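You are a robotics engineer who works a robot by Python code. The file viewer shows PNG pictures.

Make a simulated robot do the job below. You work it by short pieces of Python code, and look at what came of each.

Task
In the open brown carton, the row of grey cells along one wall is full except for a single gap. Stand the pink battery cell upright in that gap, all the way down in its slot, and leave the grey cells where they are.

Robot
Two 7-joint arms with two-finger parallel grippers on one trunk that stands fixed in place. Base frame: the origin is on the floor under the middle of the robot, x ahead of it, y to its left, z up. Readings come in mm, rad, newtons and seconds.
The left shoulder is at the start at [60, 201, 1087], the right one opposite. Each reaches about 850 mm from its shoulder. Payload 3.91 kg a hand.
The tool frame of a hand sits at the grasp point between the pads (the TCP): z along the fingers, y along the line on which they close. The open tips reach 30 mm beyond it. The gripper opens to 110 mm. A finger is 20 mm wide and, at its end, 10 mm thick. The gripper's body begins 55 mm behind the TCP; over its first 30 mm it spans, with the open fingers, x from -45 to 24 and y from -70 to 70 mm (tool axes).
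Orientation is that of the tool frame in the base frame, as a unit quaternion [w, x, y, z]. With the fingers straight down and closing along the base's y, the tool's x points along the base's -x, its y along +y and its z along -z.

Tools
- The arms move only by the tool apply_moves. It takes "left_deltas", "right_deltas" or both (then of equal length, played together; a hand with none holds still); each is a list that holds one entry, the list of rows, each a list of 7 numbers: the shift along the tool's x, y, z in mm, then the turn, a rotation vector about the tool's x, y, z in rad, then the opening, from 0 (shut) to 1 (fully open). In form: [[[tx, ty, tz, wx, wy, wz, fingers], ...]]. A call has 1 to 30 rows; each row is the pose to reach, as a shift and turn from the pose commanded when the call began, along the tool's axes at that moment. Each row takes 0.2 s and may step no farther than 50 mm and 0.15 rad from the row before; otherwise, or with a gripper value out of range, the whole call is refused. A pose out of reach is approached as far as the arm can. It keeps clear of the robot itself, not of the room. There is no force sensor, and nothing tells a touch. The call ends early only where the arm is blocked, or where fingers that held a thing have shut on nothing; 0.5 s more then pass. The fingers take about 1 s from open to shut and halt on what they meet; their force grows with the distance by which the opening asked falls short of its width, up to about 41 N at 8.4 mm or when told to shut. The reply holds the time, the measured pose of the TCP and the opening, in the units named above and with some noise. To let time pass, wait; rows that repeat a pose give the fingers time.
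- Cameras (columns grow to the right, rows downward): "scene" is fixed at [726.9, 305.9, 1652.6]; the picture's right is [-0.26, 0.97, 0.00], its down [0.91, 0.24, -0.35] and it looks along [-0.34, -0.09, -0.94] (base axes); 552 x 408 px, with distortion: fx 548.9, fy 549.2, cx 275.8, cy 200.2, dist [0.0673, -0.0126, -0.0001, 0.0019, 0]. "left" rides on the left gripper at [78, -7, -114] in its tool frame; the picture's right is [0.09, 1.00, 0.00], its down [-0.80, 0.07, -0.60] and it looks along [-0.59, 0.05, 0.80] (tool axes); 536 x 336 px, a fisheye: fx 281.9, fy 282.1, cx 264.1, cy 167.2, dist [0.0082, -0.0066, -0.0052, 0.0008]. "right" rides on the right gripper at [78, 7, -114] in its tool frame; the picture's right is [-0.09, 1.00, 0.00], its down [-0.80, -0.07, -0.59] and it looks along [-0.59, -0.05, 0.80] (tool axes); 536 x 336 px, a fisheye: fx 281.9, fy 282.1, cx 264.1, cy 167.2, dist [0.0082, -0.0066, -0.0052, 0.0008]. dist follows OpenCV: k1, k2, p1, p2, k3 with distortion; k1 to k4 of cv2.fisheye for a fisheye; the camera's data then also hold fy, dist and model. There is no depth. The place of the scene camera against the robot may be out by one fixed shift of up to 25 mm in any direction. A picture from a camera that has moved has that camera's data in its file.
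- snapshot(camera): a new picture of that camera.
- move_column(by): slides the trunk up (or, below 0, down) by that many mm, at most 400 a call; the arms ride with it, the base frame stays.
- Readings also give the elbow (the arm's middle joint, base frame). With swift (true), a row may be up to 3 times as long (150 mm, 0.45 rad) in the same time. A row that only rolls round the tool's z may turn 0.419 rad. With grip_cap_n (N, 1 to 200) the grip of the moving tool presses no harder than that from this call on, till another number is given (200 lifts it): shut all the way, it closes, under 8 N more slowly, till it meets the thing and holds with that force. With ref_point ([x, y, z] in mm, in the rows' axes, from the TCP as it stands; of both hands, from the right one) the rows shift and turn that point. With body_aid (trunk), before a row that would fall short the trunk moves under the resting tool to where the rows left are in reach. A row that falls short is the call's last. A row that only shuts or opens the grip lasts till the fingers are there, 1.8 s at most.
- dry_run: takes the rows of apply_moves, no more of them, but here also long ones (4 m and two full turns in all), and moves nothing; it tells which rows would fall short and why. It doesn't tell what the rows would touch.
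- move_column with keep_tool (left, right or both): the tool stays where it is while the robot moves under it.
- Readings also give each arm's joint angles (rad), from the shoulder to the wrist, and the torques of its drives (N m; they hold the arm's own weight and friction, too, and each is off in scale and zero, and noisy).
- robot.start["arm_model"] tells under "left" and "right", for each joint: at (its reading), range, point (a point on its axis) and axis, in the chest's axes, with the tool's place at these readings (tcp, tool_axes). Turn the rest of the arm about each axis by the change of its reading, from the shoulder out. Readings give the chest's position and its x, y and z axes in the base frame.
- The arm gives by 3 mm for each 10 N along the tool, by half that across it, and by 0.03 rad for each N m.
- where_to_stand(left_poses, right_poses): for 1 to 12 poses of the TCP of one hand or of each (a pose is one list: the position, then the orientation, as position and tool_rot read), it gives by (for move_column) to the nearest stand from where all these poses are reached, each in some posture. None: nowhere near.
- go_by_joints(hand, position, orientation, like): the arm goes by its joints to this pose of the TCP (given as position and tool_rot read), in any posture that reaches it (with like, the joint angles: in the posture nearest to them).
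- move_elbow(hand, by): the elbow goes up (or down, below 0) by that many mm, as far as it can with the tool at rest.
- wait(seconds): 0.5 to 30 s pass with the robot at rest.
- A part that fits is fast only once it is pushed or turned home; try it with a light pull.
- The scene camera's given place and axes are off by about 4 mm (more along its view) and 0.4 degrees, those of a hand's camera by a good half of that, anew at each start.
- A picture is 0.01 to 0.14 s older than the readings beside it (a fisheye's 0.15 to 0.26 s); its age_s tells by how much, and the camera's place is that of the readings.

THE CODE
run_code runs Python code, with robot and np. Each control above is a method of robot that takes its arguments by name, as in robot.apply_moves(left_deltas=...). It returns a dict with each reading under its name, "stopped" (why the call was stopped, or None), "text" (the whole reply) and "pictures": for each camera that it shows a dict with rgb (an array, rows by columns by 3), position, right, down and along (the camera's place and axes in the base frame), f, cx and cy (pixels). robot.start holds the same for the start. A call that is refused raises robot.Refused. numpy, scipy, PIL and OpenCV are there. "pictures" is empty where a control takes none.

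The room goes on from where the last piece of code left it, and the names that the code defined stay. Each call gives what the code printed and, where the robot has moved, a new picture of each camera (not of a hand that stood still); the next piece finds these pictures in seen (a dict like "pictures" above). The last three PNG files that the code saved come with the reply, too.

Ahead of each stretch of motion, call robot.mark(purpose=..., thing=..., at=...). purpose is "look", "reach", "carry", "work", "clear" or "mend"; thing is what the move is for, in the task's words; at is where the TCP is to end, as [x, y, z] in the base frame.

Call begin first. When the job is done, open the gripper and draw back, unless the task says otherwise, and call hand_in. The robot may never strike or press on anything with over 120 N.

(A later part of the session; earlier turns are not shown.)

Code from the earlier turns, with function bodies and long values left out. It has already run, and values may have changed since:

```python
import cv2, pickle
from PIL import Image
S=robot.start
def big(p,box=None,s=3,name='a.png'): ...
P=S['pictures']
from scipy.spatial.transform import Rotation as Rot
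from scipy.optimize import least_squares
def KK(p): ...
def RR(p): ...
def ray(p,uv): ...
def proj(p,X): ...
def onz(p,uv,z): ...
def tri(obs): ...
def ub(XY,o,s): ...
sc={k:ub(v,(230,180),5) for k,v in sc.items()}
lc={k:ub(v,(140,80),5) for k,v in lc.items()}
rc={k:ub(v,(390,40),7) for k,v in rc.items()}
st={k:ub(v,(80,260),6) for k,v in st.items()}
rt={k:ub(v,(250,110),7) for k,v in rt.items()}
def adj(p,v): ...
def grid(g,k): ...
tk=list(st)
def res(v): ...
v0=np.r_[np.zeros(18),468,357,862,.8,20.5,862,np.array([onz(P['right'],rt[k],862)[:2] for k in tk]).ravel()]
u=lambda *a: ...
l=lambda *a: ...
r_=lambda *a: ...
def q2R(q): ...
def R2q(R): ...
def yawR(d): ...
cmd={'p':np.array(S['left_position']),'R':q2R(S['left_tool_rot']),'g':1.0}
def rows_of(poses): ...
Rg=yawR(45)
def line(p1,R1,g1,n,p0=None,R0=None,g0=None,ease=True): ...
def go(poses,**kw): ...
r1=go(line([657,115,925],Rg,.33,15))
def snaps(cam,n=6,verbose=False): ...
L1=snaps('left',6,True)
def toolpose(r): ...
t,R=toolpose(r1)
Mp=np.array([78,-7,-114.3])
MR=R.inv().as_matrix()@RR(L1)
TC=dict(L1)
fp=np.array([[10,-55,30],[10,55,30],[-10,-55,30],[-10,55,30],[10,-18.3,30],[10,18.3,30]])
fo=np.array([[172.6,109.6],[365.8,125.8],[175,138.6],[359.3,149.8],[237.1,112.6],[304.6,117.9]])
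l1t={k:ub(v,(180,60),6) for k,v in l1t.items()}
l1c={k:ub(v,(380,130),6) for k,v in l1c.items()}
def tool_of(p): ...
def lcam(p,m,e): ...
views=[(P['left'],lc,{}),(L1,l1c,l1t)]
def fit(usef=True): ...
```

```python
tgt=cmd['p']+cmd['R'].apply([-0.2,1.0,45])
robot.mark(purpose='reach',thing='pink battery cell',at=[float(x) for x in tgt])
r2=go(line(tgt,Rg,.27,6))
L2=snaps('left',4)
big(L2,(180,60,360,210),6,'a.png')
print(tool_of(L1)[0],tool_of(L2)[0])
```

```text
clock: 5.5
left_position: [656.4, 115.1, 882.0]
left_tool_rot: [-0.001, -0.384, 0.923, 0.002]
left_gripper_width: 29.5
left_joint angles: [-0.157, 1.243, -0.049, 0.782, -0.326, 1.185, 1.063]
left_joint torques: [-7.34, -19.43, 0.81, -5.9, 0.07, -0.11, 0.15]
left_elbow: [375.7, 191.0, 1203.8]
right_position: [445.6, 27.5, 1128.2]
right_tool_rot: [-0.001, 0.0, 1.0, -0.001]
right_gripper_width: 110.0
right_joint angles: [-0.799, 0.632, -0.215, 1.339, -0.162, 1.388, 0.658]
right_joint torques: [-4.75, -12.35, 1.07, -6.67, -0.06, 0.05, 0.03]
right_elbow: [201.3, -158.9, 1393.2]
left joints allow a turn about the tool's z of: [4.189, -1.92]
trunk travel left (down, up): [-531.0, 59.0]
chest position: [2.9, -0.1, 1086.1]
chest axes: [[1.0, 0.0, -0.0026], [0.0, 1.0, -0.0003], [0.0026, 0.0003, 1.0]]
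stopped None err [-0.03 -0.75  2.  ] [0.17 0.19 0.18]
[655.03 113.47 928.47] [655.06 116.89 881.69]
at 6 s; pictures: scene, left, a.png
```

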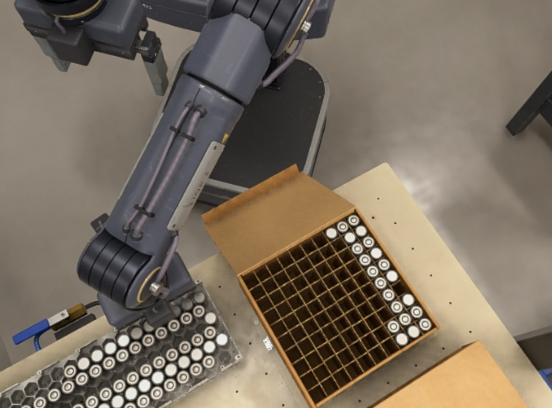

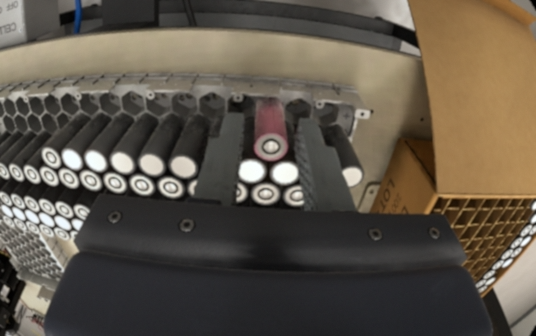

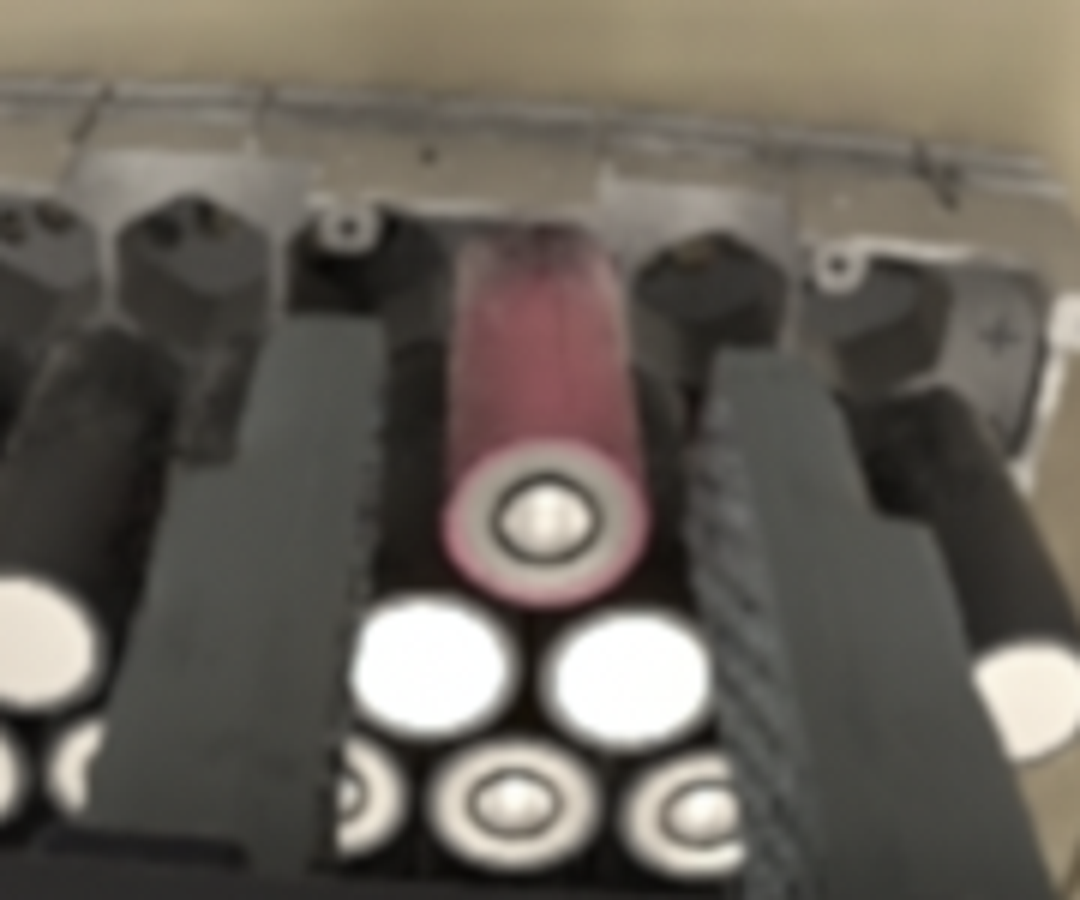

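```python
l2t={'pink':(546,520),'c':(629,679),'d':(430,666),'i':(514,803),'h':(704,814),'a':(1034,699),'f':(28,642)}
l2t={k:ub(v_,(180,60),6) for k,v_ in l2t.items()}
def withread(p,r):
    # camera place from the mean of the reading and the picture's own data
    t,R=toolpose(r); q=dict(p); q['position']=t+R.apply(Mp); return q
views=[(P['left'],lc,{}),(withread(L1,r1),l1c,l1t),(withread(L2,r2),{},l2t)]
v,E=fit(True)
TCa=adj(TC,v[6:12])
t,Rm=tool_of(views[2][0]); t=t+E[2,:3]; Rm=Rot.from_rotvec(E[2,3:]).as_matrix()@Rm
for k in('pink','c','d'):
    i=tk.index(k);print(k,Rm.T@(np.r_[v[24+2*i:26+2*i],v[23]]-t))
print(onz(TCa,ub([(443,515),(651,525)],(180,60),6),15))
```

```text
68.19843754597875 284
[[19.7555  3.6166  6.3698  0.001   0.0011  0.0058]
 [-0.8708 -2.0646  4.9749  0.0025 -0.0001  0.0059]
 [-1.4412  1.2024  1.5984  0.0038 -0.0005  0.0035]]
[463.283  354.0215 871.3709   0.8051  19.8696 865.0824 658.1404 117.7654] [0.6474 0.8441 0.9838 0.0021 0.0492 0.9924 0.6317 0.5905]
[[-0.1235  0.1125 -0.4449 -0.0005  0.0022  0.0029]
 [ 0.1861  0.1467 -1.9625  0.0018 -0.0004 -0.004 ]
 [ 0.0646 -0.4155  2.1957 -0.     -0.0011  0.0001]]
gap [545.91 439.96 871.37]
pink [-3.58  0.71 18.99]
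c [-20.86  10.51  19.01]
d [-20.92  -8.9   18.94]
[[-1.29 -8.61 15.  ]
 [-0.78  9.53 15.  ]]
at 6 s; pictures: none, as the robot has not moved
```

```python
L2b=snaps('left',4)
print(tool_of(L2b)[0],np.abs(L2b['rgbf']-L2['rgbf']).mean(),np.abs(seen['left']['rgb']-L2['rgbf']).mean())
def rect(p,c,z,half=(60,60),s=8,ang=np.pi/4):
    ex=np.array([-np.sin(ang),np.cos(ang),0]);ey=np.array([np.cos(ang),np.sin(ang),0])
    a,b=np.meshgrid(np.arange(-half[0]*s,half[0]*s+1)/s,np.arange(-half[1]*s,half[1]*s+1)/s)
    X=np.r_[c[:2],z]+a.reshape(-1,1)*ex+b.reshape(-1,1)*ey
    uv=proj(p,X).reshape(*a.shape,2).astype(np.float32)
    return cv2.remap(p['rgb'],uv[...,0],uv[...,1],cv2.INTER_CUBIC)
C1=lcam(views[1][0],v[6:12],E[1]);C2=lcam(views[2][0],v[6:12],E[2])
pk=np.r_[v[24:26],v[23]]
cc=pk+np.array([.707,-.707,0])*40+np.array([.707,.707,0])*20
A=rect(C1,cc,v[23],(120,35),6);B=rect(C2,cc,v[23],(120,35),6)
Image.fromarray(np.vstack([A,B,np.dstack([A[...,1],B[...,1],B[...,1]])])).save('a.png')
big(L1,None,2.5,'b.png');big(L2,None,2.5,'c.png')
```

```text
[655.06 116.89 881.69] 0.8792042392205639 7.224459454957356
at 6 s; pictures: a.png, b.png, c.png
```

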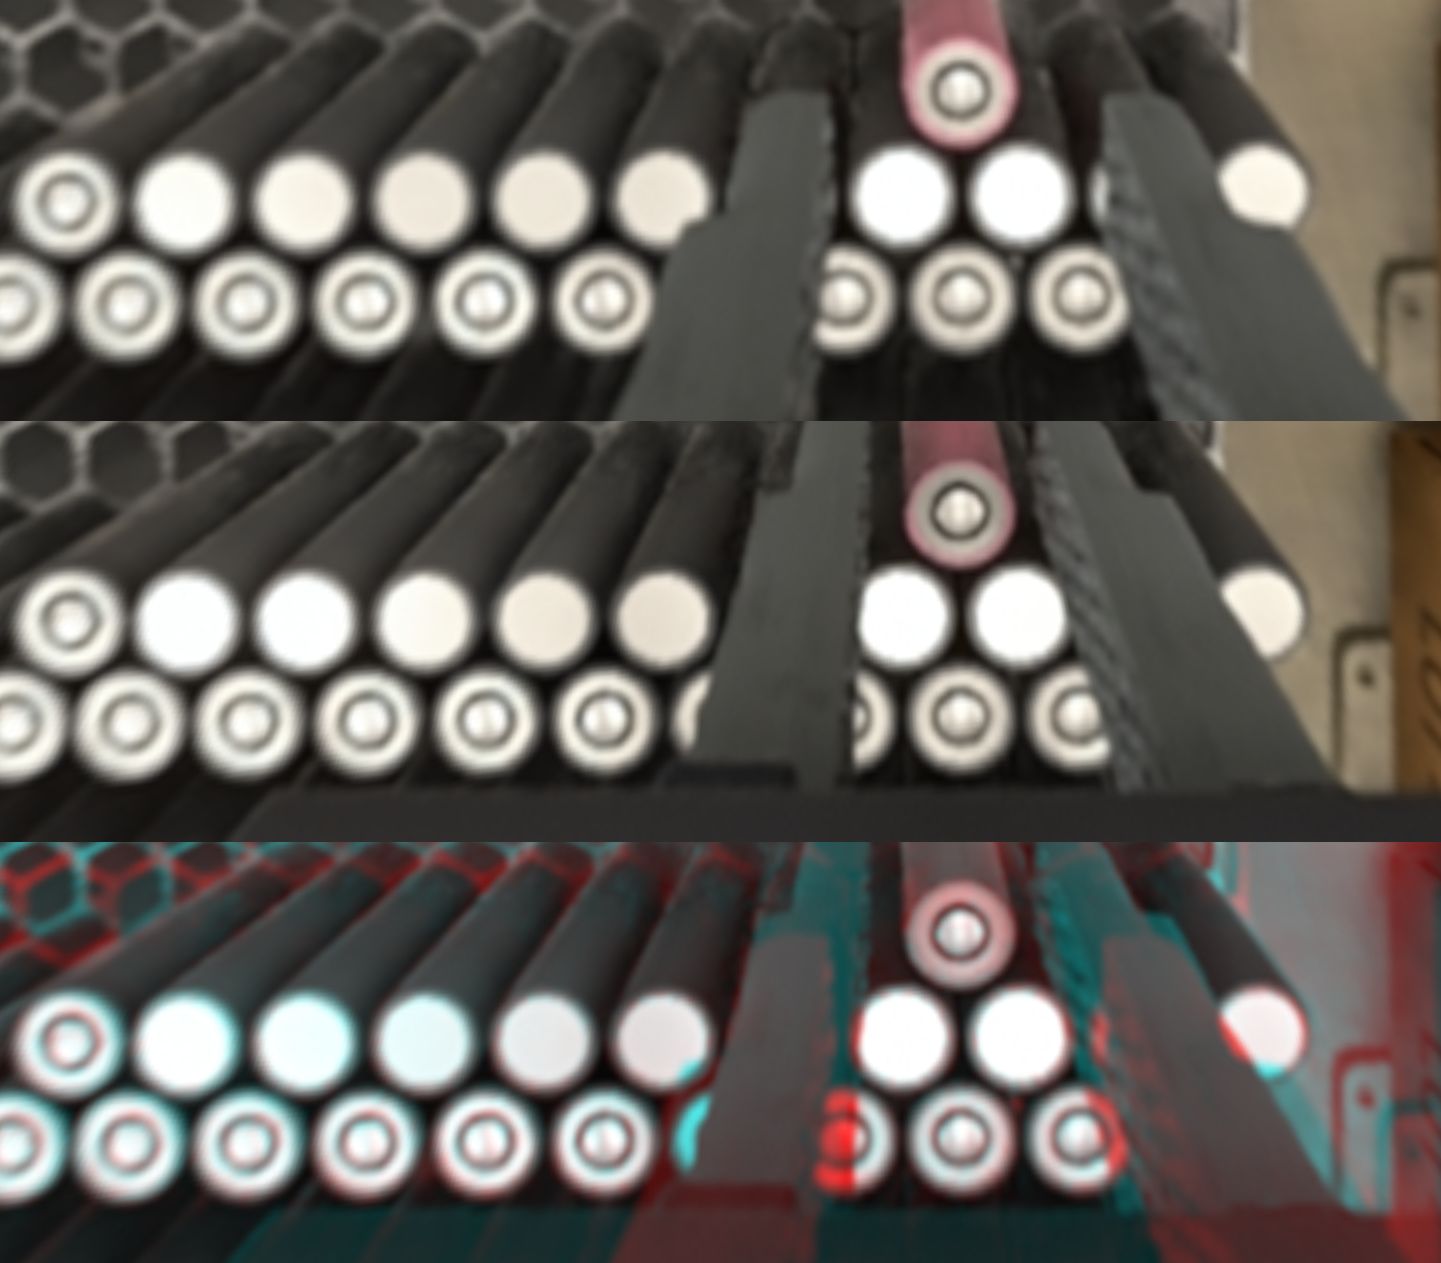

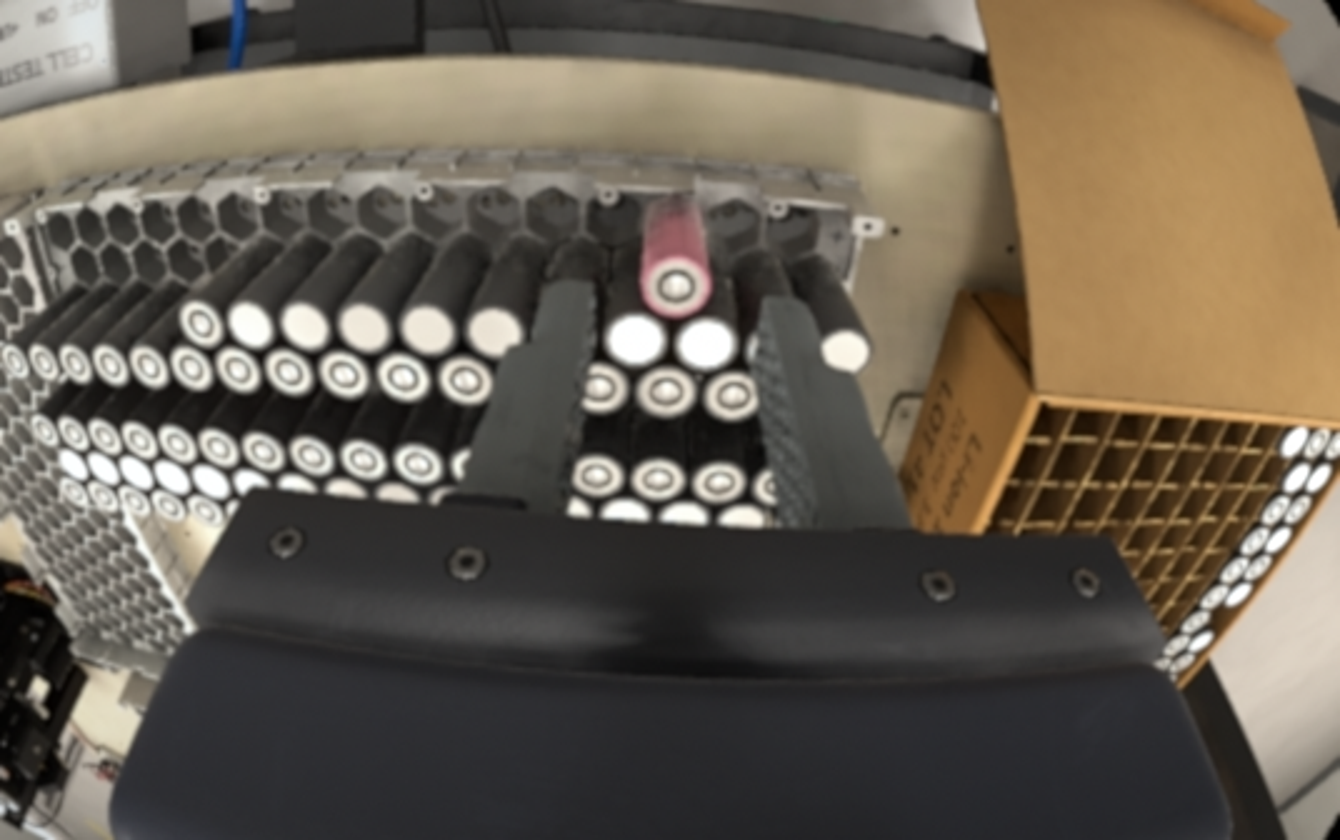

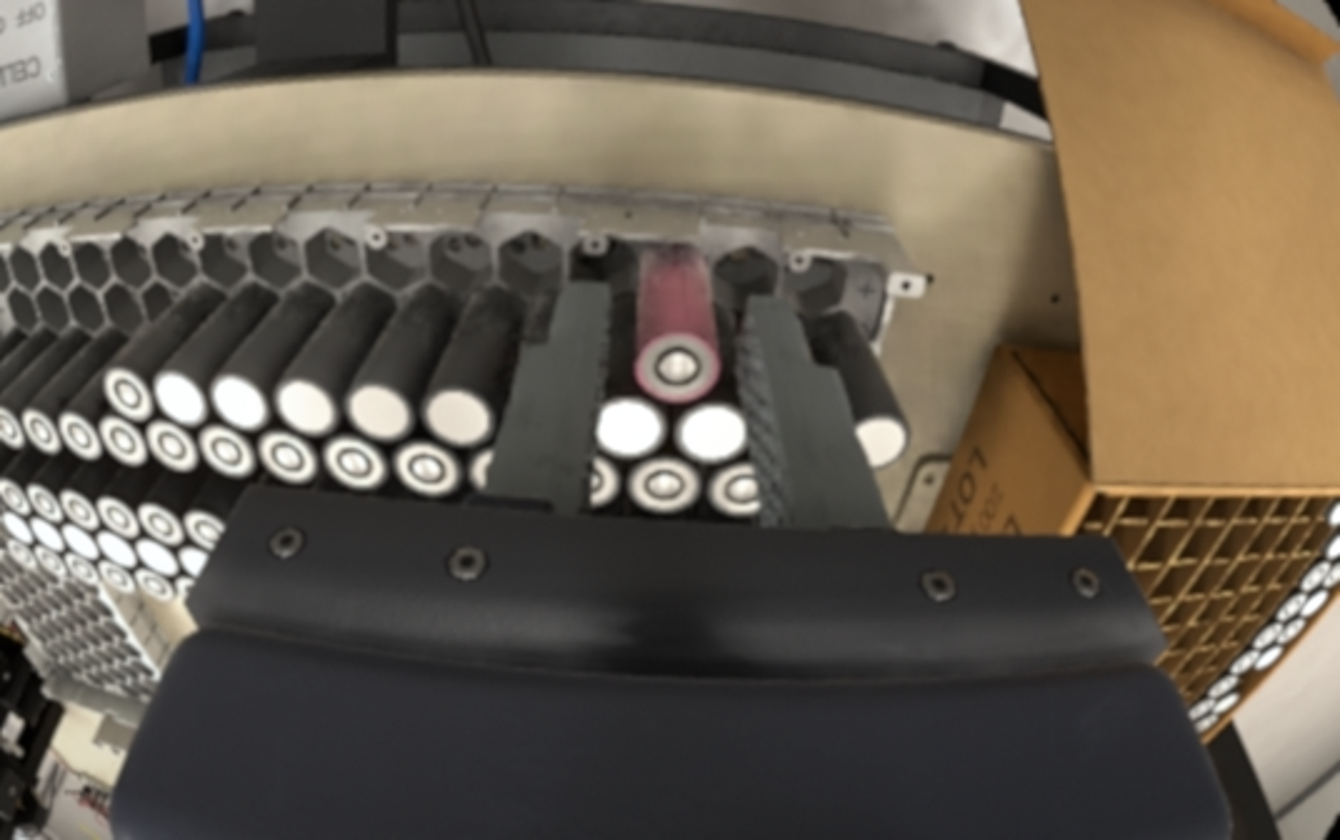

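```python
print(L2['age_s'],L2b['age_s'],seen['left']['age_s'])
r2b=robot.wait(seconds=0.5);print(r2b['text'])
L2c=snaps('left',4);print(tool_of(L2c)[0],L2c['age_s'])
big(L2c,(180,60,360,210),6,'a.png')
```

```text
0.245 0.245 0.245
clock: 6.0
left_position: [656.3, 114.9, 882.3]
left_tool_rot: [-0.001, -0.384, 0.923, 0.001]
left_gripper_width: 29.5
left_joint angles: [-0.157, 1.243, -0.049, 0.784, -0.326, 1.185, 1.063]
left_joint torques: [-7.18, -19.37, 1.01, -6.29, 0.09, -0.01, 0.09]
left_elbow: [375.7, 191.0, 1203.8]
right_position: [445.6, 27.4, 1128.3]
right_tool_rot: [-0.001, 0.0, 1.0, -0.001]
right_gripper_width: 110.0
right_joint angles: [-0.799, 0.632, -0.215, 1.339, -0.162, 1.388, 0.658]
right_joint torques: [-4.6, -12.19, 0.91, -6.75, -0.1, 0.05, 0.04]
right_elbow: [201.3, -158.9, 1393.2]
trunk travel left (down, up): [-531.0, 59.0]
chest position: [2.9, -0.1, 1086.1]
chest axes: [[1.0, 0.0, -0.0025], [0.0, 1.0, -0.0003], [0.0025, 0.0003, 1.0]]
[655.02 116.68 881.91] 0.256
at 6 s; pictures: scene, a.png
```

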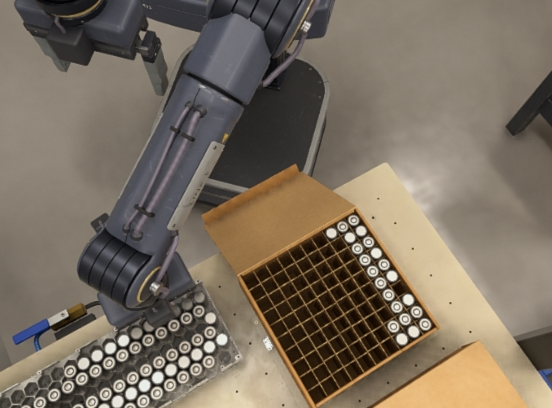

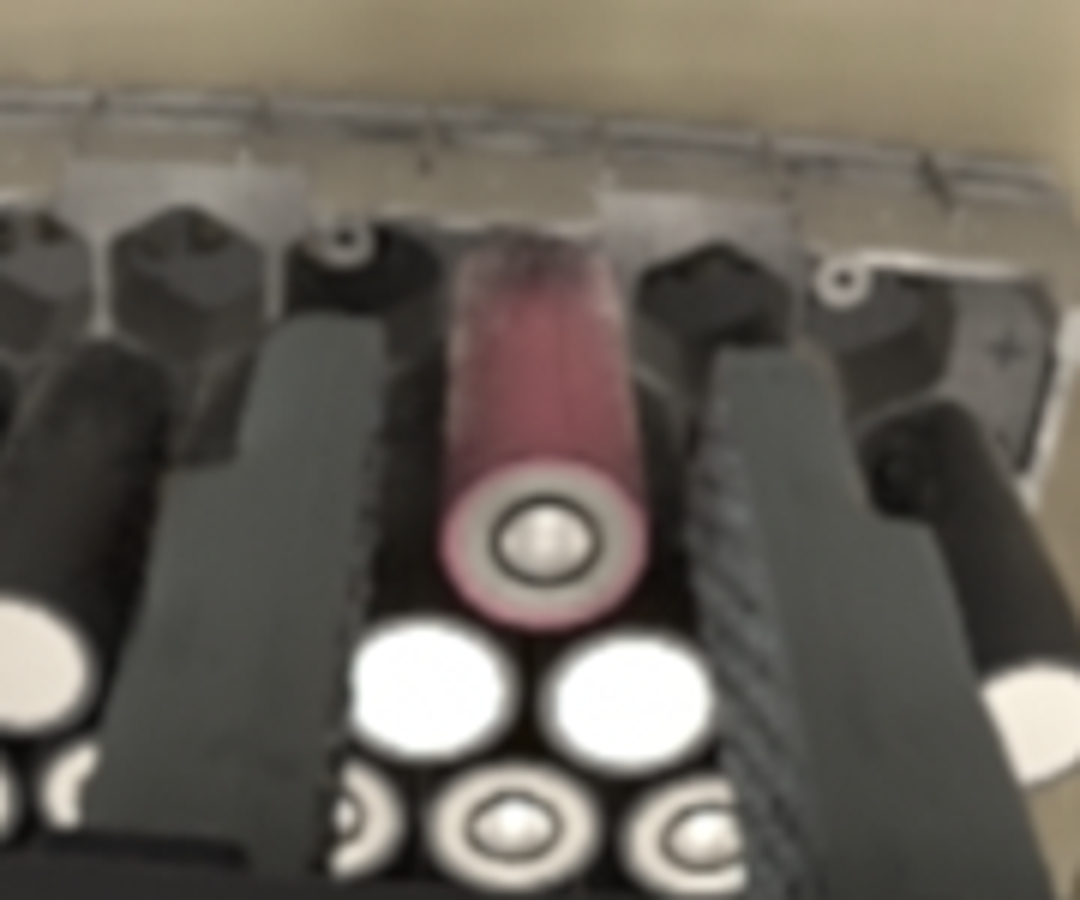

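```python
l2t={'pink':(546,541),'c':(630,702),'d':(427,688),'i':(514,827),'h':(707,838)}
l2t={k:ub(v_,(180,60),6) for k,v_ in l2t.items()}
views[2]=(withread(L2c,r2b),{},l2t)
v,E=fit(True)
TCa=adj(TC,v[6:12])
t,Rm=tool_of(views[2][0]); t=t+E[2,:3]; Rm=Rot.from_rotvec(E[2,3:]).as_matrix()@Rm
for k in('pink','c','d'):
    i=tk.index(k);print(k,Rm.T@(np.r_[v[24+2*i:26+2*i],v[23]]-t))
r3=go([(cmd['p'],Rg,0.)],grip_cap_n=30)
r3b=robot.wait(seconds=0.5)
L3=snaps('left',4)
big(L3,(180,60,360,210),6,'a.png')
```

```text
47.27559788706976 280
[[18.0277  3.7667  7.1153  0.0001 -0.0008  0.0049]
 [-0.9043 -2.0136  5.2699  0.0028 -0.0009  0.0058]
 [-1.2994  1.4696  2.6036  0.0031 -0.0013  0.0036]]
[463.5575 353.655  872.7262   0.8047  19.8347 867.1503 657.8541 117.7125] [0.6468 0.8548 0.994  0.0021 0.0496 1.0277 0.6415 0.6024]
[[ 0.1279 -0.1495 -0.1055 -0.0008  0.0011  0.0027]
 [ 0.1055  0.2246 -0.5314  0.0014 -0.0006 -0.0041]
 [-0.1193 -0.2646  0.3002  0.     -0.0002  0.0005]]
gap [546.07 439.41 872.73]
pink [-3.46  0.55 15.42]
c [-20.72  10.29  15.44]
d [-20.73  -9.07  15.35]
clock: 7.5
left_position: [656.5, 115.3, 882.3]
left_tool_rot: [-0.001, -0.384, 0.923, 0.0]
left_gripper_width: 17.2
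left_joint angles: [-0.155, 1.243, -0.049, 0.782, -0.326, 1.187, 1.061]
left_joint torques: [-7.32, -19.38, 0.86, -6.44, 0.08, -0.12, 0.11]
left_elbow: [375.7, 191.0, 1203.8]
right_position: [445.6, 27.5, 1128.3]
right_tool_rot: [-0.001, 0.0, 1.0, -0.001]
right_gripper_width: 110.0
right_joint angles: [-0.799, 0.632, -0.215, 1.339, -0.162, 1.388, 0.658]
right_joint torques: [-4.7, -12.41, 1.08, -6.55, -0.09, 0.05, -0.01]
right_elbow: [201.3, -158.9, 1393.2]
left joints allow a turn about the tool's z of: [4.189, -1.92]
trunk travel left (down, up): [-531.0, 59.0]
chest position: [2.9, -0.1, 1086.1]
chest axes: [[1.0, 0.0, -0.0025], [0.0, 1.0, -0.0003], [0.0025, 0.0003, 1.0]]
stopped None err [ 0.07 -0.55  2.3 ] [-0.04  0.11  0.18]
at 8 s; pictures: scene, left, a.png
```

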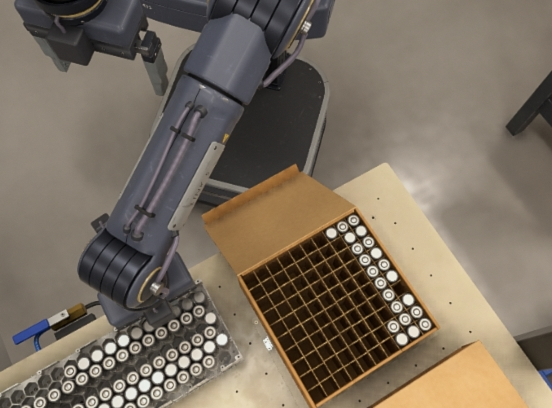

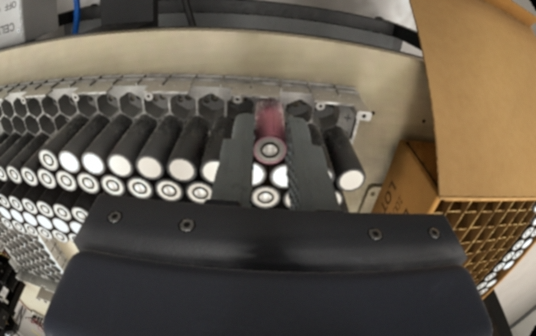

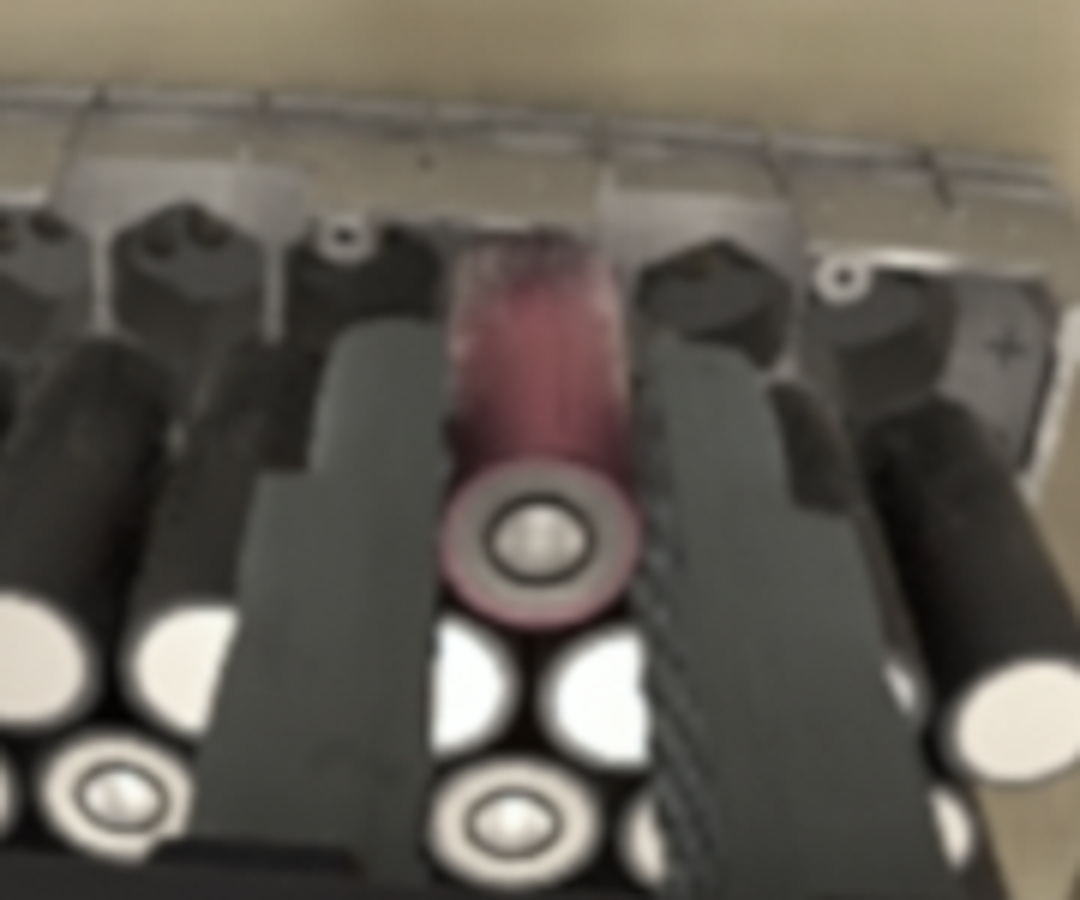

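```python
p0=cmd['p'].copy(); end=np.array([543.6,437.2,968.])
ps=[(p0+[0,0,h],Rg,0.) for h in(3,10,22,40,62,84)]
n=14
for i in range(1,n+1):
    s=(1-np.cos(np.pi*i/n))/2
    z=np.interp(i,[0,1,2,3,9,12,14],[964,980,988,990,988,975,968])
    ps.append((np.r_[p0[:2]+(end-p0)[:2]*s,z],Rg,0.))
robot.mark(purpose='carry',thing='pink battery cell',at=[543.6,437.2,968])
r4=go(ps)
r4b=robot.wait(seconds=0.5);print(r4b['left_position'],r4b['left_tool_rot'])
L4=snaps('left',6)
big(L4,(180,30,360,210),6,'a.png')
S4=snaps('scene',6)
big(S4,(300,190,470,360),6,'b.png')
```

```text
clock: 12.9
left_position: [540.3, 437.7, 970.6]
left_tool_rot: [-0.001, -0.384, 0.923, 0.0]
left_gripper_width: 17.2
left_joint angles: [0.337, 0.702, -0.07, 1.175, -0.307, 1.148, 0.511]
left_joint torques: [-5.57, -16.66, 1.35, -6.39, 0.07, -0.01, 0.12]
left_elbow: [264.2, 354.7, 1302.9]
right_position: [446.2, 26.8, 1128.6]
right_tool_rot: [-0.001, 0.0, 1.0, -0.001]
right_gripper_width: 110.0
right_joint angles: [-0.798, 0.634, -0.215, 1.339, -0.162, 1.388, 0.656]
right_joint torques: [-4.59, -12.24, 0.92, -6.61, -0.07, 0.05, 0.01]
right_elbow: [198.7, -160.1, 1392.2]
left joints allow a turn about the tool's z of: [3.84, -3.142]
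trunk travel left (down, up): [-531.0, 59.0]
chest position: [3.1, 0.9, 1085.5]
chest axes: [[1.0, 0.0, -0.0022], [0.0, 1.0, -0.0012], [0.0022, 0.0012, 1.0]]
stopped None err [-3.3  0.5  2.6] [-0.04  0.11  0.18]
[540.4, 437.6, 970.6] [-0.001, -0.384, 0.923, 0.0]
at 13 s; pictures: scene, left, a.png, b.png
```

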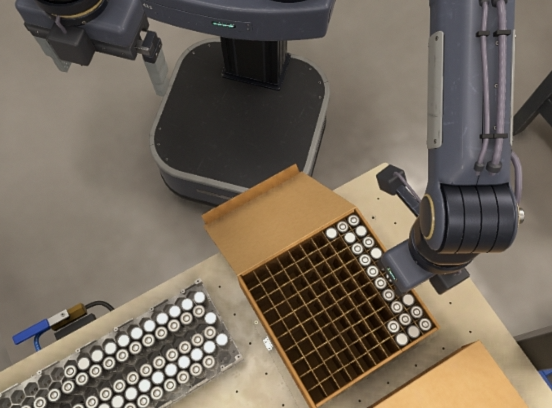

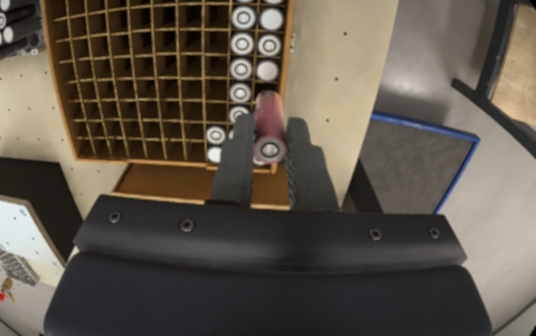

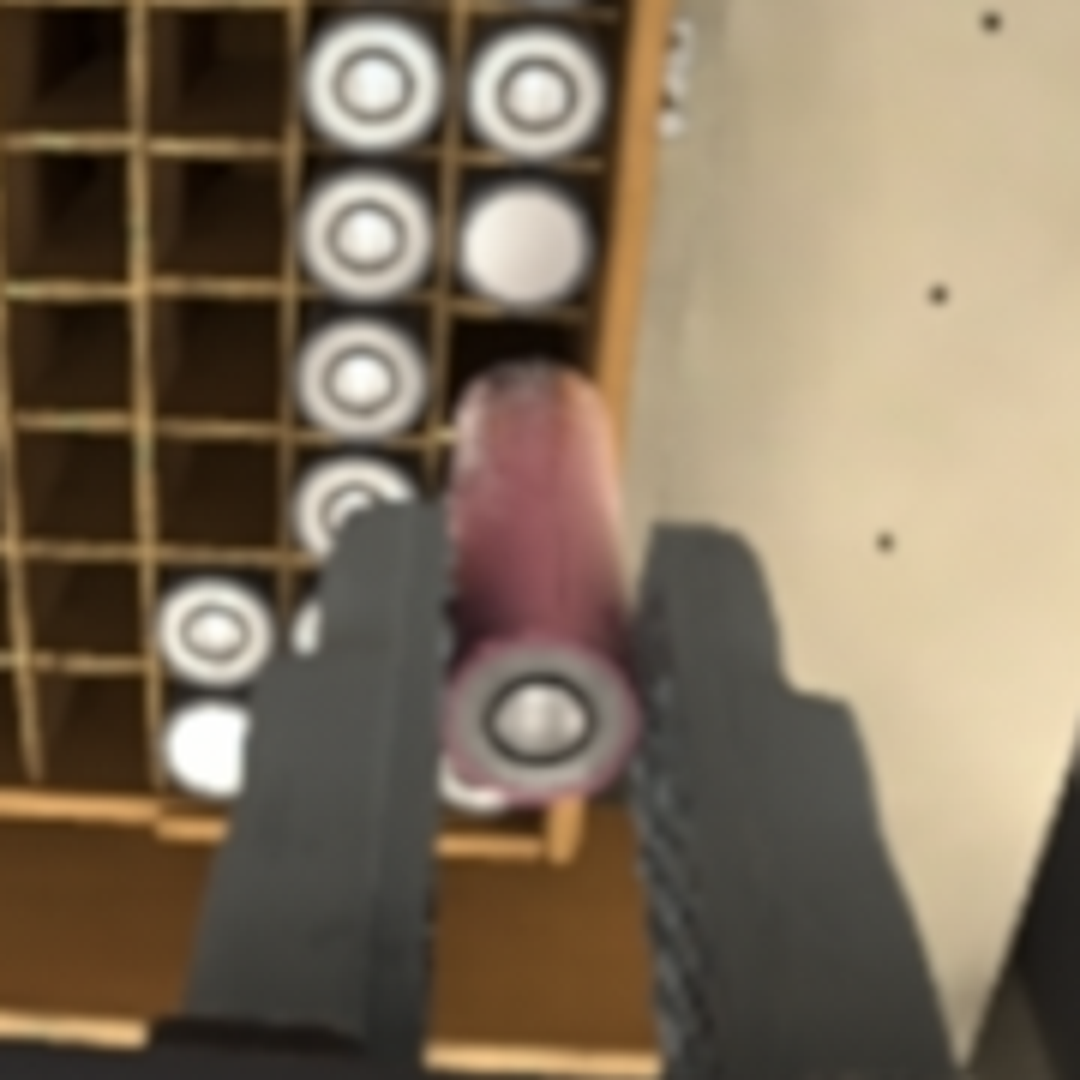

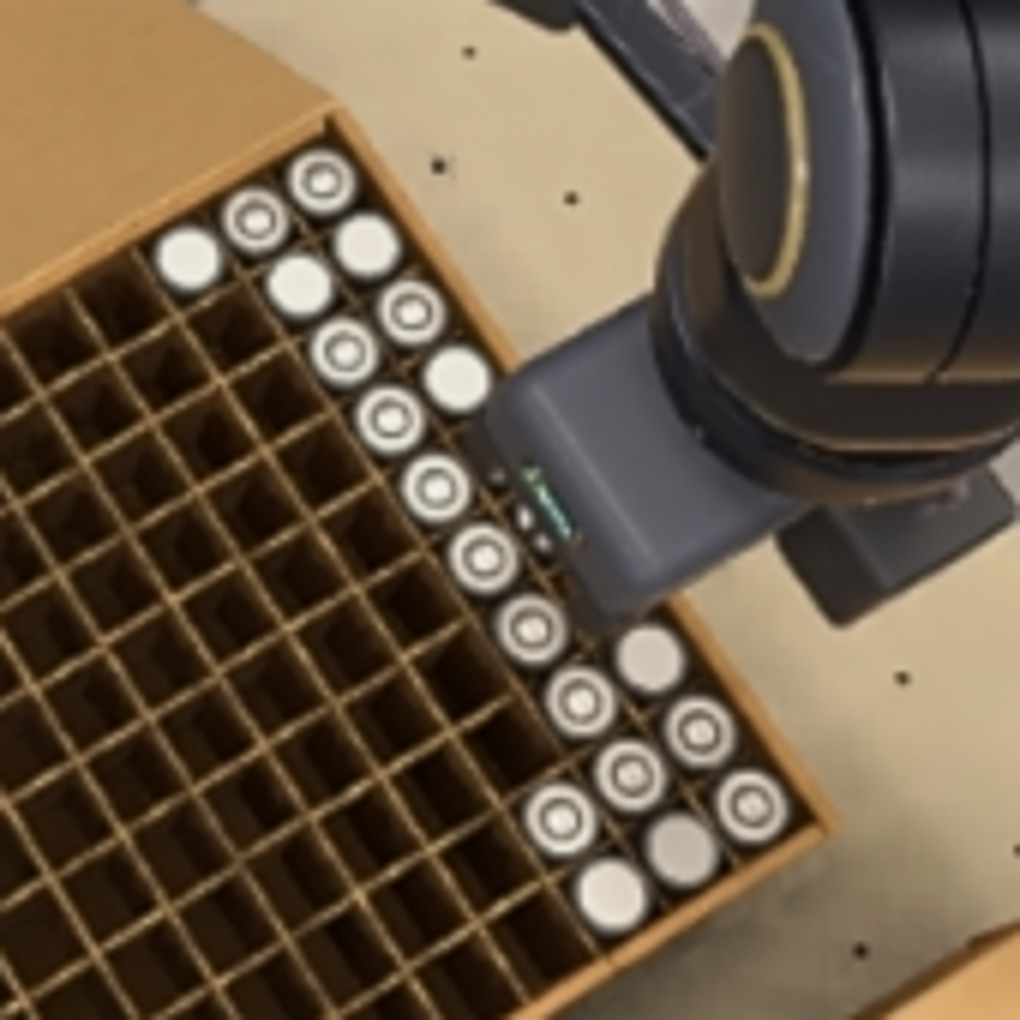

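```python
l4c={(0,4):(537,95),(1,4):(373,85),(0,5):(526,245),(1,5):(367,236),(1,6):(361,379),(2,8):(215,633),(1,7):(356,514)}
l4c={k:ub(v_,(180,30),6) for k,v_ in l4c.items()}
views=views[:3]+[(withread(L4,r4b),l4c,{})]
v,E=fit(True)
TCa=adj(TC,v[6:12]);G=v[18:23]
t,Rm=tool_of(views[3][0]); t=t+E[3,:3]; Rm=Rot.from_rotvec(E[3,3:]).as_matrix()@Rm
print('gap in tool',Rm.T@(grid(G,(0,6))-t),'down in tool',Rm.T@[0,0,-1000])
C4=lcam(views[3][0],v[6:12],E[3])
A=rect(C4,grid(G,(3,6)),G[2],(85,75),7,G[3])
for i in range(-1,9):
    x=int(round((85+(3-i+.5)*G[4])*7));cv2.line(A,(x,0),(x,A.shape[0]),(0,255,0),1)
for j in range(2,11):
    y=int(round((75+(j-6-.5)*G[4])*7));cv2.line(A,(0,y),(A.shape[1],y),(0,255,0),1)
Image.fromarray(A).save('a.png')
top=onz(TCa,ub((539,719),(180,30),6),15.4);print('top',top)
def overlay(p,box,s,curves,name,gam=1):
    im=np.array(Image.fromarray(((p['rgb']/255.)**gam*255).astype(np.uint8)).crop(box).resize(((box[2]-box[0])*s,(box[3]-box[1])*s),Image.BICUBIC))
    for uv,col in curves:
        for q in (uv-box[:2]+.5)*s-.5: cv2.circle(im,tuple(int(round(x)) for x in q),1,col,-1)
    Image.fromarray(im).save(name)
th=np.linspace(0,2*np.pi,72); circ=np.c_[np.cos(th),np.sin(th),0*th]
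overlay(L4,(235,70,305,170),11,[(proj(TCa,top+9.15*circ),(0,255,0)),(proj(TCa,top+[0,0,65]+9.15*circ),(0,255,255))],'b.png',.7)
```

```text
50.98216689785855 300
[[18.082   4.48    7.4267 -0.0004 -0.0006  0.0053]
 [-0.8941 -2.0814  5.1859  0.0031 -0.0007  0.0046]
 [-1.5803  1.5468  2.7251  0.0025 -0.0013  0.0041]]
[463.2186 353.9128 872.2797   0.8048  19.8473 866.894  657.8352 117.7929] [0.5304 0.6279 0.9062 0.0019 0.0412 0.9798 0.6184 0.5717]
[[-0.1169 -0.0108 -0.2563 -0.0003  0.0016  0.0021]
 [ 0.062   0.3283 -0.6946  0.0012 -0.0007 -0.0047]
 [-0.1972 -0.264   0.207  -0.     -0.0001  0.0004]
 [ 0.4004 -0.2543  0.3915 -0.0001 -0.0007  0.0018]]
gap [545.78 439.73 872.28]
gap in tool [-5.84 -2.17 98.52] down in tool [ -3.75  -1.26 999.99]
top [-3.3  -0.05 15.4 ]
at 13 s; pictures: a.png, b.png
```

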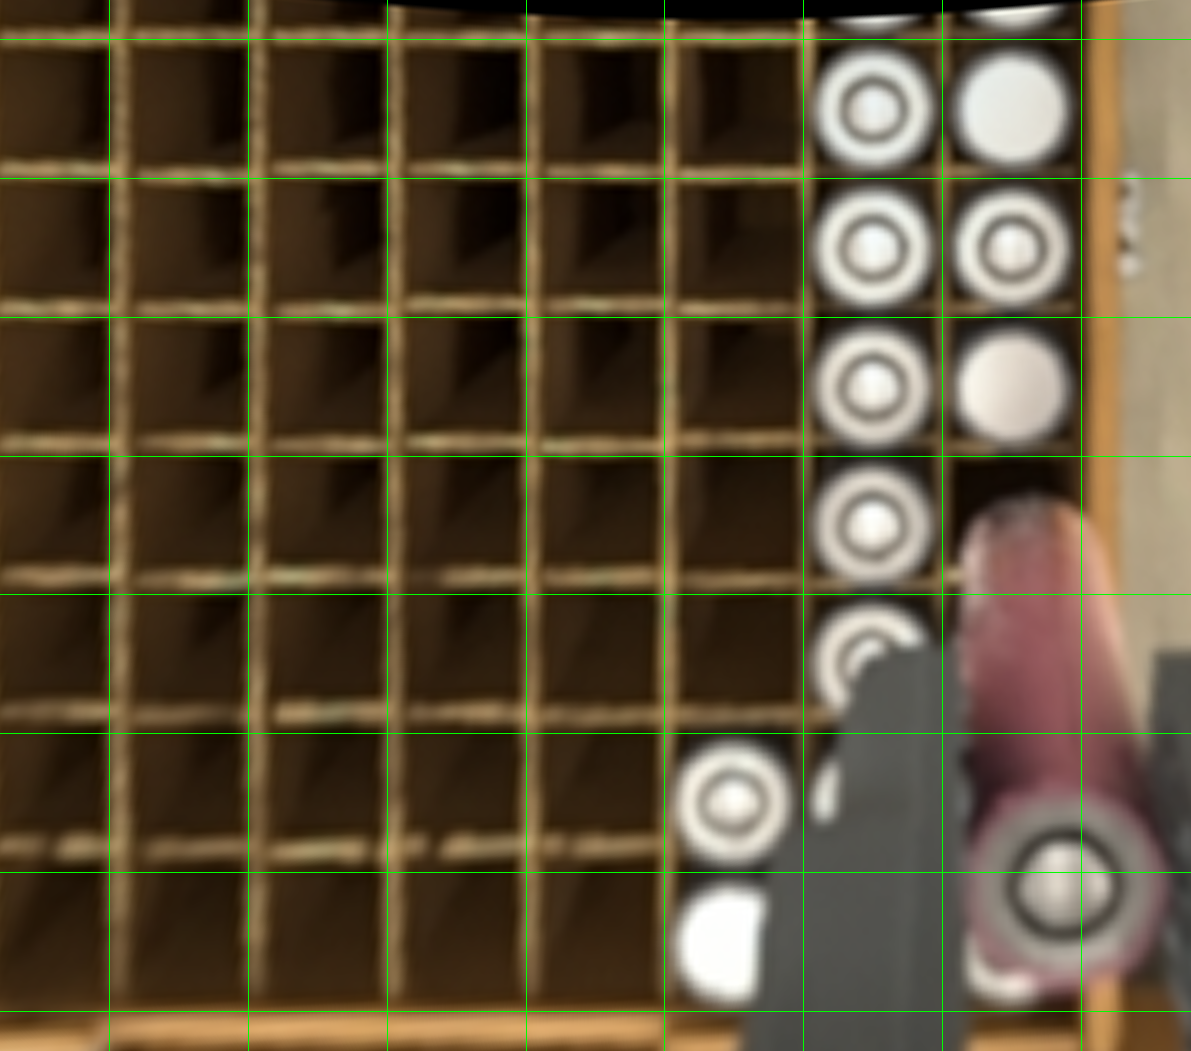

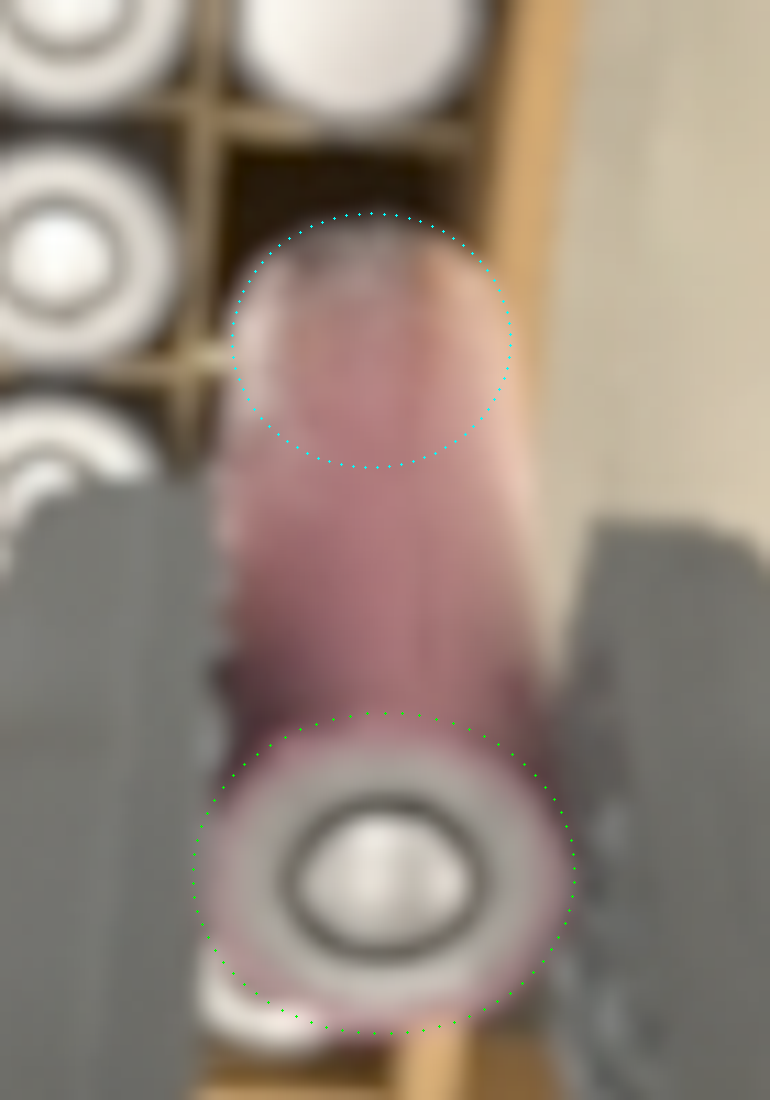

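```python
p0=cmd['p'].copy(); d=Rg.apply([-2.1,-2.0,0])
ps=[(p0+d*a+[0,0,-h],Rg,0.) for a,h in((.5,2),(1,6),(1,10.5),(1,13))]
robot.mark(purpose='carry',thing='pink battery cell',at=[float(x) for x in ps[-1][0]])
r5=go(ps)
r5b=robot.wait(seconds=0.5);print(r5b['left_position'],r5b['left_tool_rot'])
L5=snaps('left',6)
from scipy.ndimage import map_coordinates
def measure(L,r,keys=((0,3),(1,3),(0,4),(1,4),(0,5),(1,5),(1,6),(2,8))):
    C=lcam(withread(L,r),v[6:12],E[3]); obs={}
    for k in keys:
        c=grid(G,k)
        for it in range(4):
            a=np.linspace(0,2*np.pi,48,endpoint=False);rr=np.arange(6.,10.,.1)
            X=c+np.stack([np.outer(np.cos(a),rr),np.outer(np.sin(a),rr),np.zeros((48,len(rr)))],-1).reshape(-1,3)
            uv=proj(C,X);I=map_coordinates(L['rgbf'][...,2],[uv[:,1],uv[:,0]],order=3).reshape(48,-1)
            e=rr[np.argmin(np.gradient(I,axis=1),1)]
            f=least_squares(lambda w:w[0]*np.cos(a)+w[1]*np.sin(a)+w[2]-e,[0,0,8],loss='soft_l1',f_scale=.1).x
            c=c+[f[0],f[1],0]
        obs[k]=c-grid(G,k); print(k,obs[k][:2],round(f[2],2))
    off=np.median(list(obs.values()),0)
    t,Rm=tool_of(withread(L,r)); t=t+E[3,:3]; Rm=Rot.from_rotvec(E[3,3:]).as_matrix()@Rm
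    gt=Rm.T@(grid(G,(0,6))+off-t);print('gap in tool',gt)
    return gt,C,off
measure(L4,r4b)
gt,C5,off=measure(L5,r5b)
bot=np.array([-3.65,-.15,80.4])
overlay(L5,(225,60,305,170),10,[(proj(TCa,top+9.15*circ),(0,255,0)),(proj(TCa,bot+9.15*circ),(0,255,255)),(proj(TCa,gt+9.15*circ),(255,255,0))],'b.png',.7)
```

```text
clock: 14.5
left_position: [546.3, 435.1, 958.2]
left_tool_rot: [0.0, -0.384, 0.923, 0.001]
left_gripper_width: 17.2
left_joint angles: [0.339, 0.73, -0.072, 1.168, -0.307, 1.127, 0.517]
left_joint torques: [-5.43, -17.02, 1.08, -6.07, 0.04, -0.1, 0.13]
left_elbow: [272.7, 360.6, 1301.8]
right_position: [446.3, 26.8, 1128.6]
right_tool_rot: [-0.001, 0.0, 1.0, -0.001]
right_gripper_width: 110.0
right_joint angles: [-0.798, 0.634, -0.215, 1.339, -0.162, 1.388, 0.656]
right_joint torques: [-4.72, -12.29, 0.97, -6.61, -0.1, 0.05, 0.01]
right_elbow: [198.7, -160.1, 1392.2]
left joints allow a turn about the tool's z of: [3.84, -3.142]
trunk travel left (down, up): [-531.0, 59.0]
chest position: [3.1, 0.9, 1085.5]
chest axes: [[1.0, 0.0, -0.0022], [0.0, 1.0, -0.0012], [0.0022, 0.0012, 1.0]]
stopped None err [-0.2  -2.17  3.2 ] [0.11 0.04 0.18]
[546.1, 435.1, 958.3] [-0.001, -0.384, 0.923, 0.0]
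(0, 3) [0.04 0.18] 7.49
(1, 3) [-0.05  0.07] 8.07
(0, 4) [0.07 0.06] 7.96
(1, 4) [0.08 0.05] 8.05
(0, 5) [0.18 0.07] 7.58
(1, 5) [0.09 0.11] 8.06
(1, 6) [ 0.1  -0.06] 8.15
(2, 8) [ 0.13 -0.24] 8.13
gap in tool [-5.94 -2.19 98.51]
(0, 3) [ 1.9  -0.32] 7.47
(1, 3) [ 1.85 -0.53] 7.95
(0, 4) [ 1.94 -0.32] 7.93
(1, 4) [ 1.94 -0.43] 7.94
(0, 5) [ 2.08 -0.24] 7.56
(1, 5) [ 2.11 -0.23] 8.07
(1, 6) [ 2.12 -0.42] 8.2
(2, 8) [ 2.19 -0.37] 8.23
gap in tool [-4.35  1.84 86.39]
at 15 s; pictures: scene, left, b.png
```

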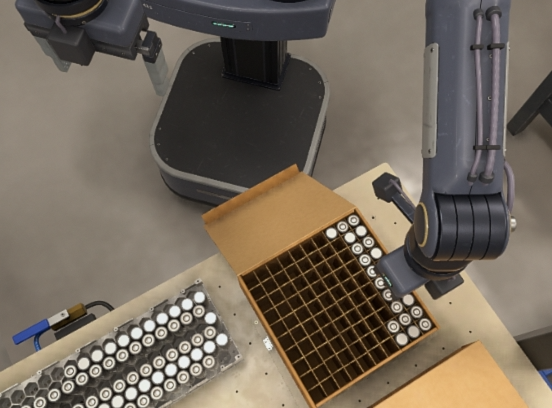

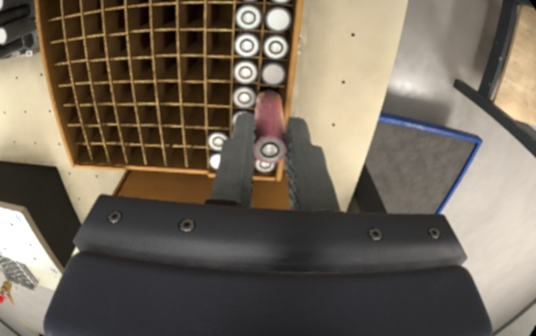

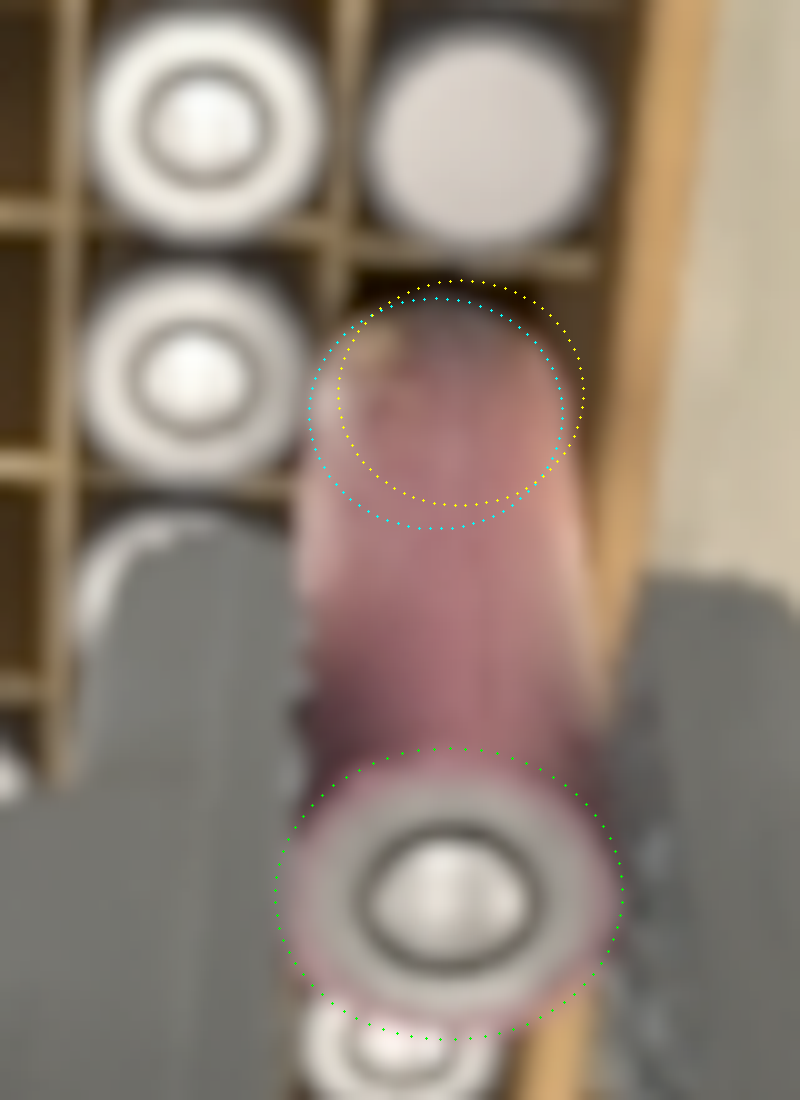

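```python
p0=cmd['p'].copy(); d=Rg.apply([-.6,1.5,0])
ps=[(p0+d*a+[0,0,-h],Rg,0.) for a,h in((.4,1),(.8,2.3),(1,3.3))]
robot.mark(purpose='carry',thing='pink battery cell',at=[float(x) for x in ps[-1][0]])
r6=go(ps)
r6b=robot.wait(seconds=0.5);print(r6b['left_position'],r6b['left_tool_rot'])
L6=snaps('left',6)
gt,C6,off=measure(L6,r6b)
overlay(L6,(225,60,305,170),10,[(proj(TCa,top+9.15*circ),(0,255,0)),(proj(TCa,bot+9.15*circ),(0,255,255)),(proj(TCa,gt+9.15*circ),(255,255,0))],'b.png',.7)
for L in(L4,L5,L6):print(tool_of(L)[0])
```

```text
clock: 16.0
left_position: [545.2, 436.5, 955.9]
left_tool_rot: [-0.001, -0.384, 0.923, 0.0]
left_gripper_width: 17.2
left_joint angles: [0.344, 0.731, -0.072, 1.169, -0.307, 1.122, 0.511]
left_joint torques: [-5.37, -16.54, 1.3, -6.52, 0.13, 0.01, 0.08]
left_elbow: [271.8, 358.3, 1297.6]
right_position: [446.2, 26.8, 1128.6]
right_tool_rot: [-0.001, 0.0, 1.0, -0.001]
right_gripper_width: 110.0
right_joint angles: [-0.798, 0.634, -0.215, 1.339, -0.162, 1.388, 0.656]
right_joint torques: [-4.67, -12.36, 1.04, -6.55, -0.08, 0.05, 0.02]
right_elbow: [198.7, -160.1, 1392.2]
left joints allow a turn about the tool's z of: [3.84, -3.142]
trunk travel left (down, up): [-531.0, 59.0]
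chest position: [3.1, 0.9, 1085.5]
chest axes: [[1.0, 0.0, -0.0022], [0.0, 1.0, -0.0012], [0.0022, 0.0012, 1.0]]
stopped None err [-0.66 -2.26  4.2 ] [-0.04  0.11  0.18]
[545.3, 436.4, 955.8] [-0.001, -0.384, 0.923, 0.0]
(0, 3) [ 1.79 -1.13] 7.46
(1, 3) [ 1.85 -1.41] 7.98
(0, 4) [ 1.9  -1.35] 7.88
(1, 4) [ 1.87 -1.37] 7.96
(0, 5) [ 2.07 -1.05] 7.58
(1, 5) [ 2.04 -1.23] 8.01
(1, 6) [ 2.17 -1.24] 8.21
(2, 8) [ 2.37 -1.69] 7.91
gap in tool [-3.47 -0.09 83.8 ]
[540.39 438.91 970.49]
[544.46 436.83 957.44]
[545.5  438.25 954.76]
at 17 s; pictures: scene, b.png
```

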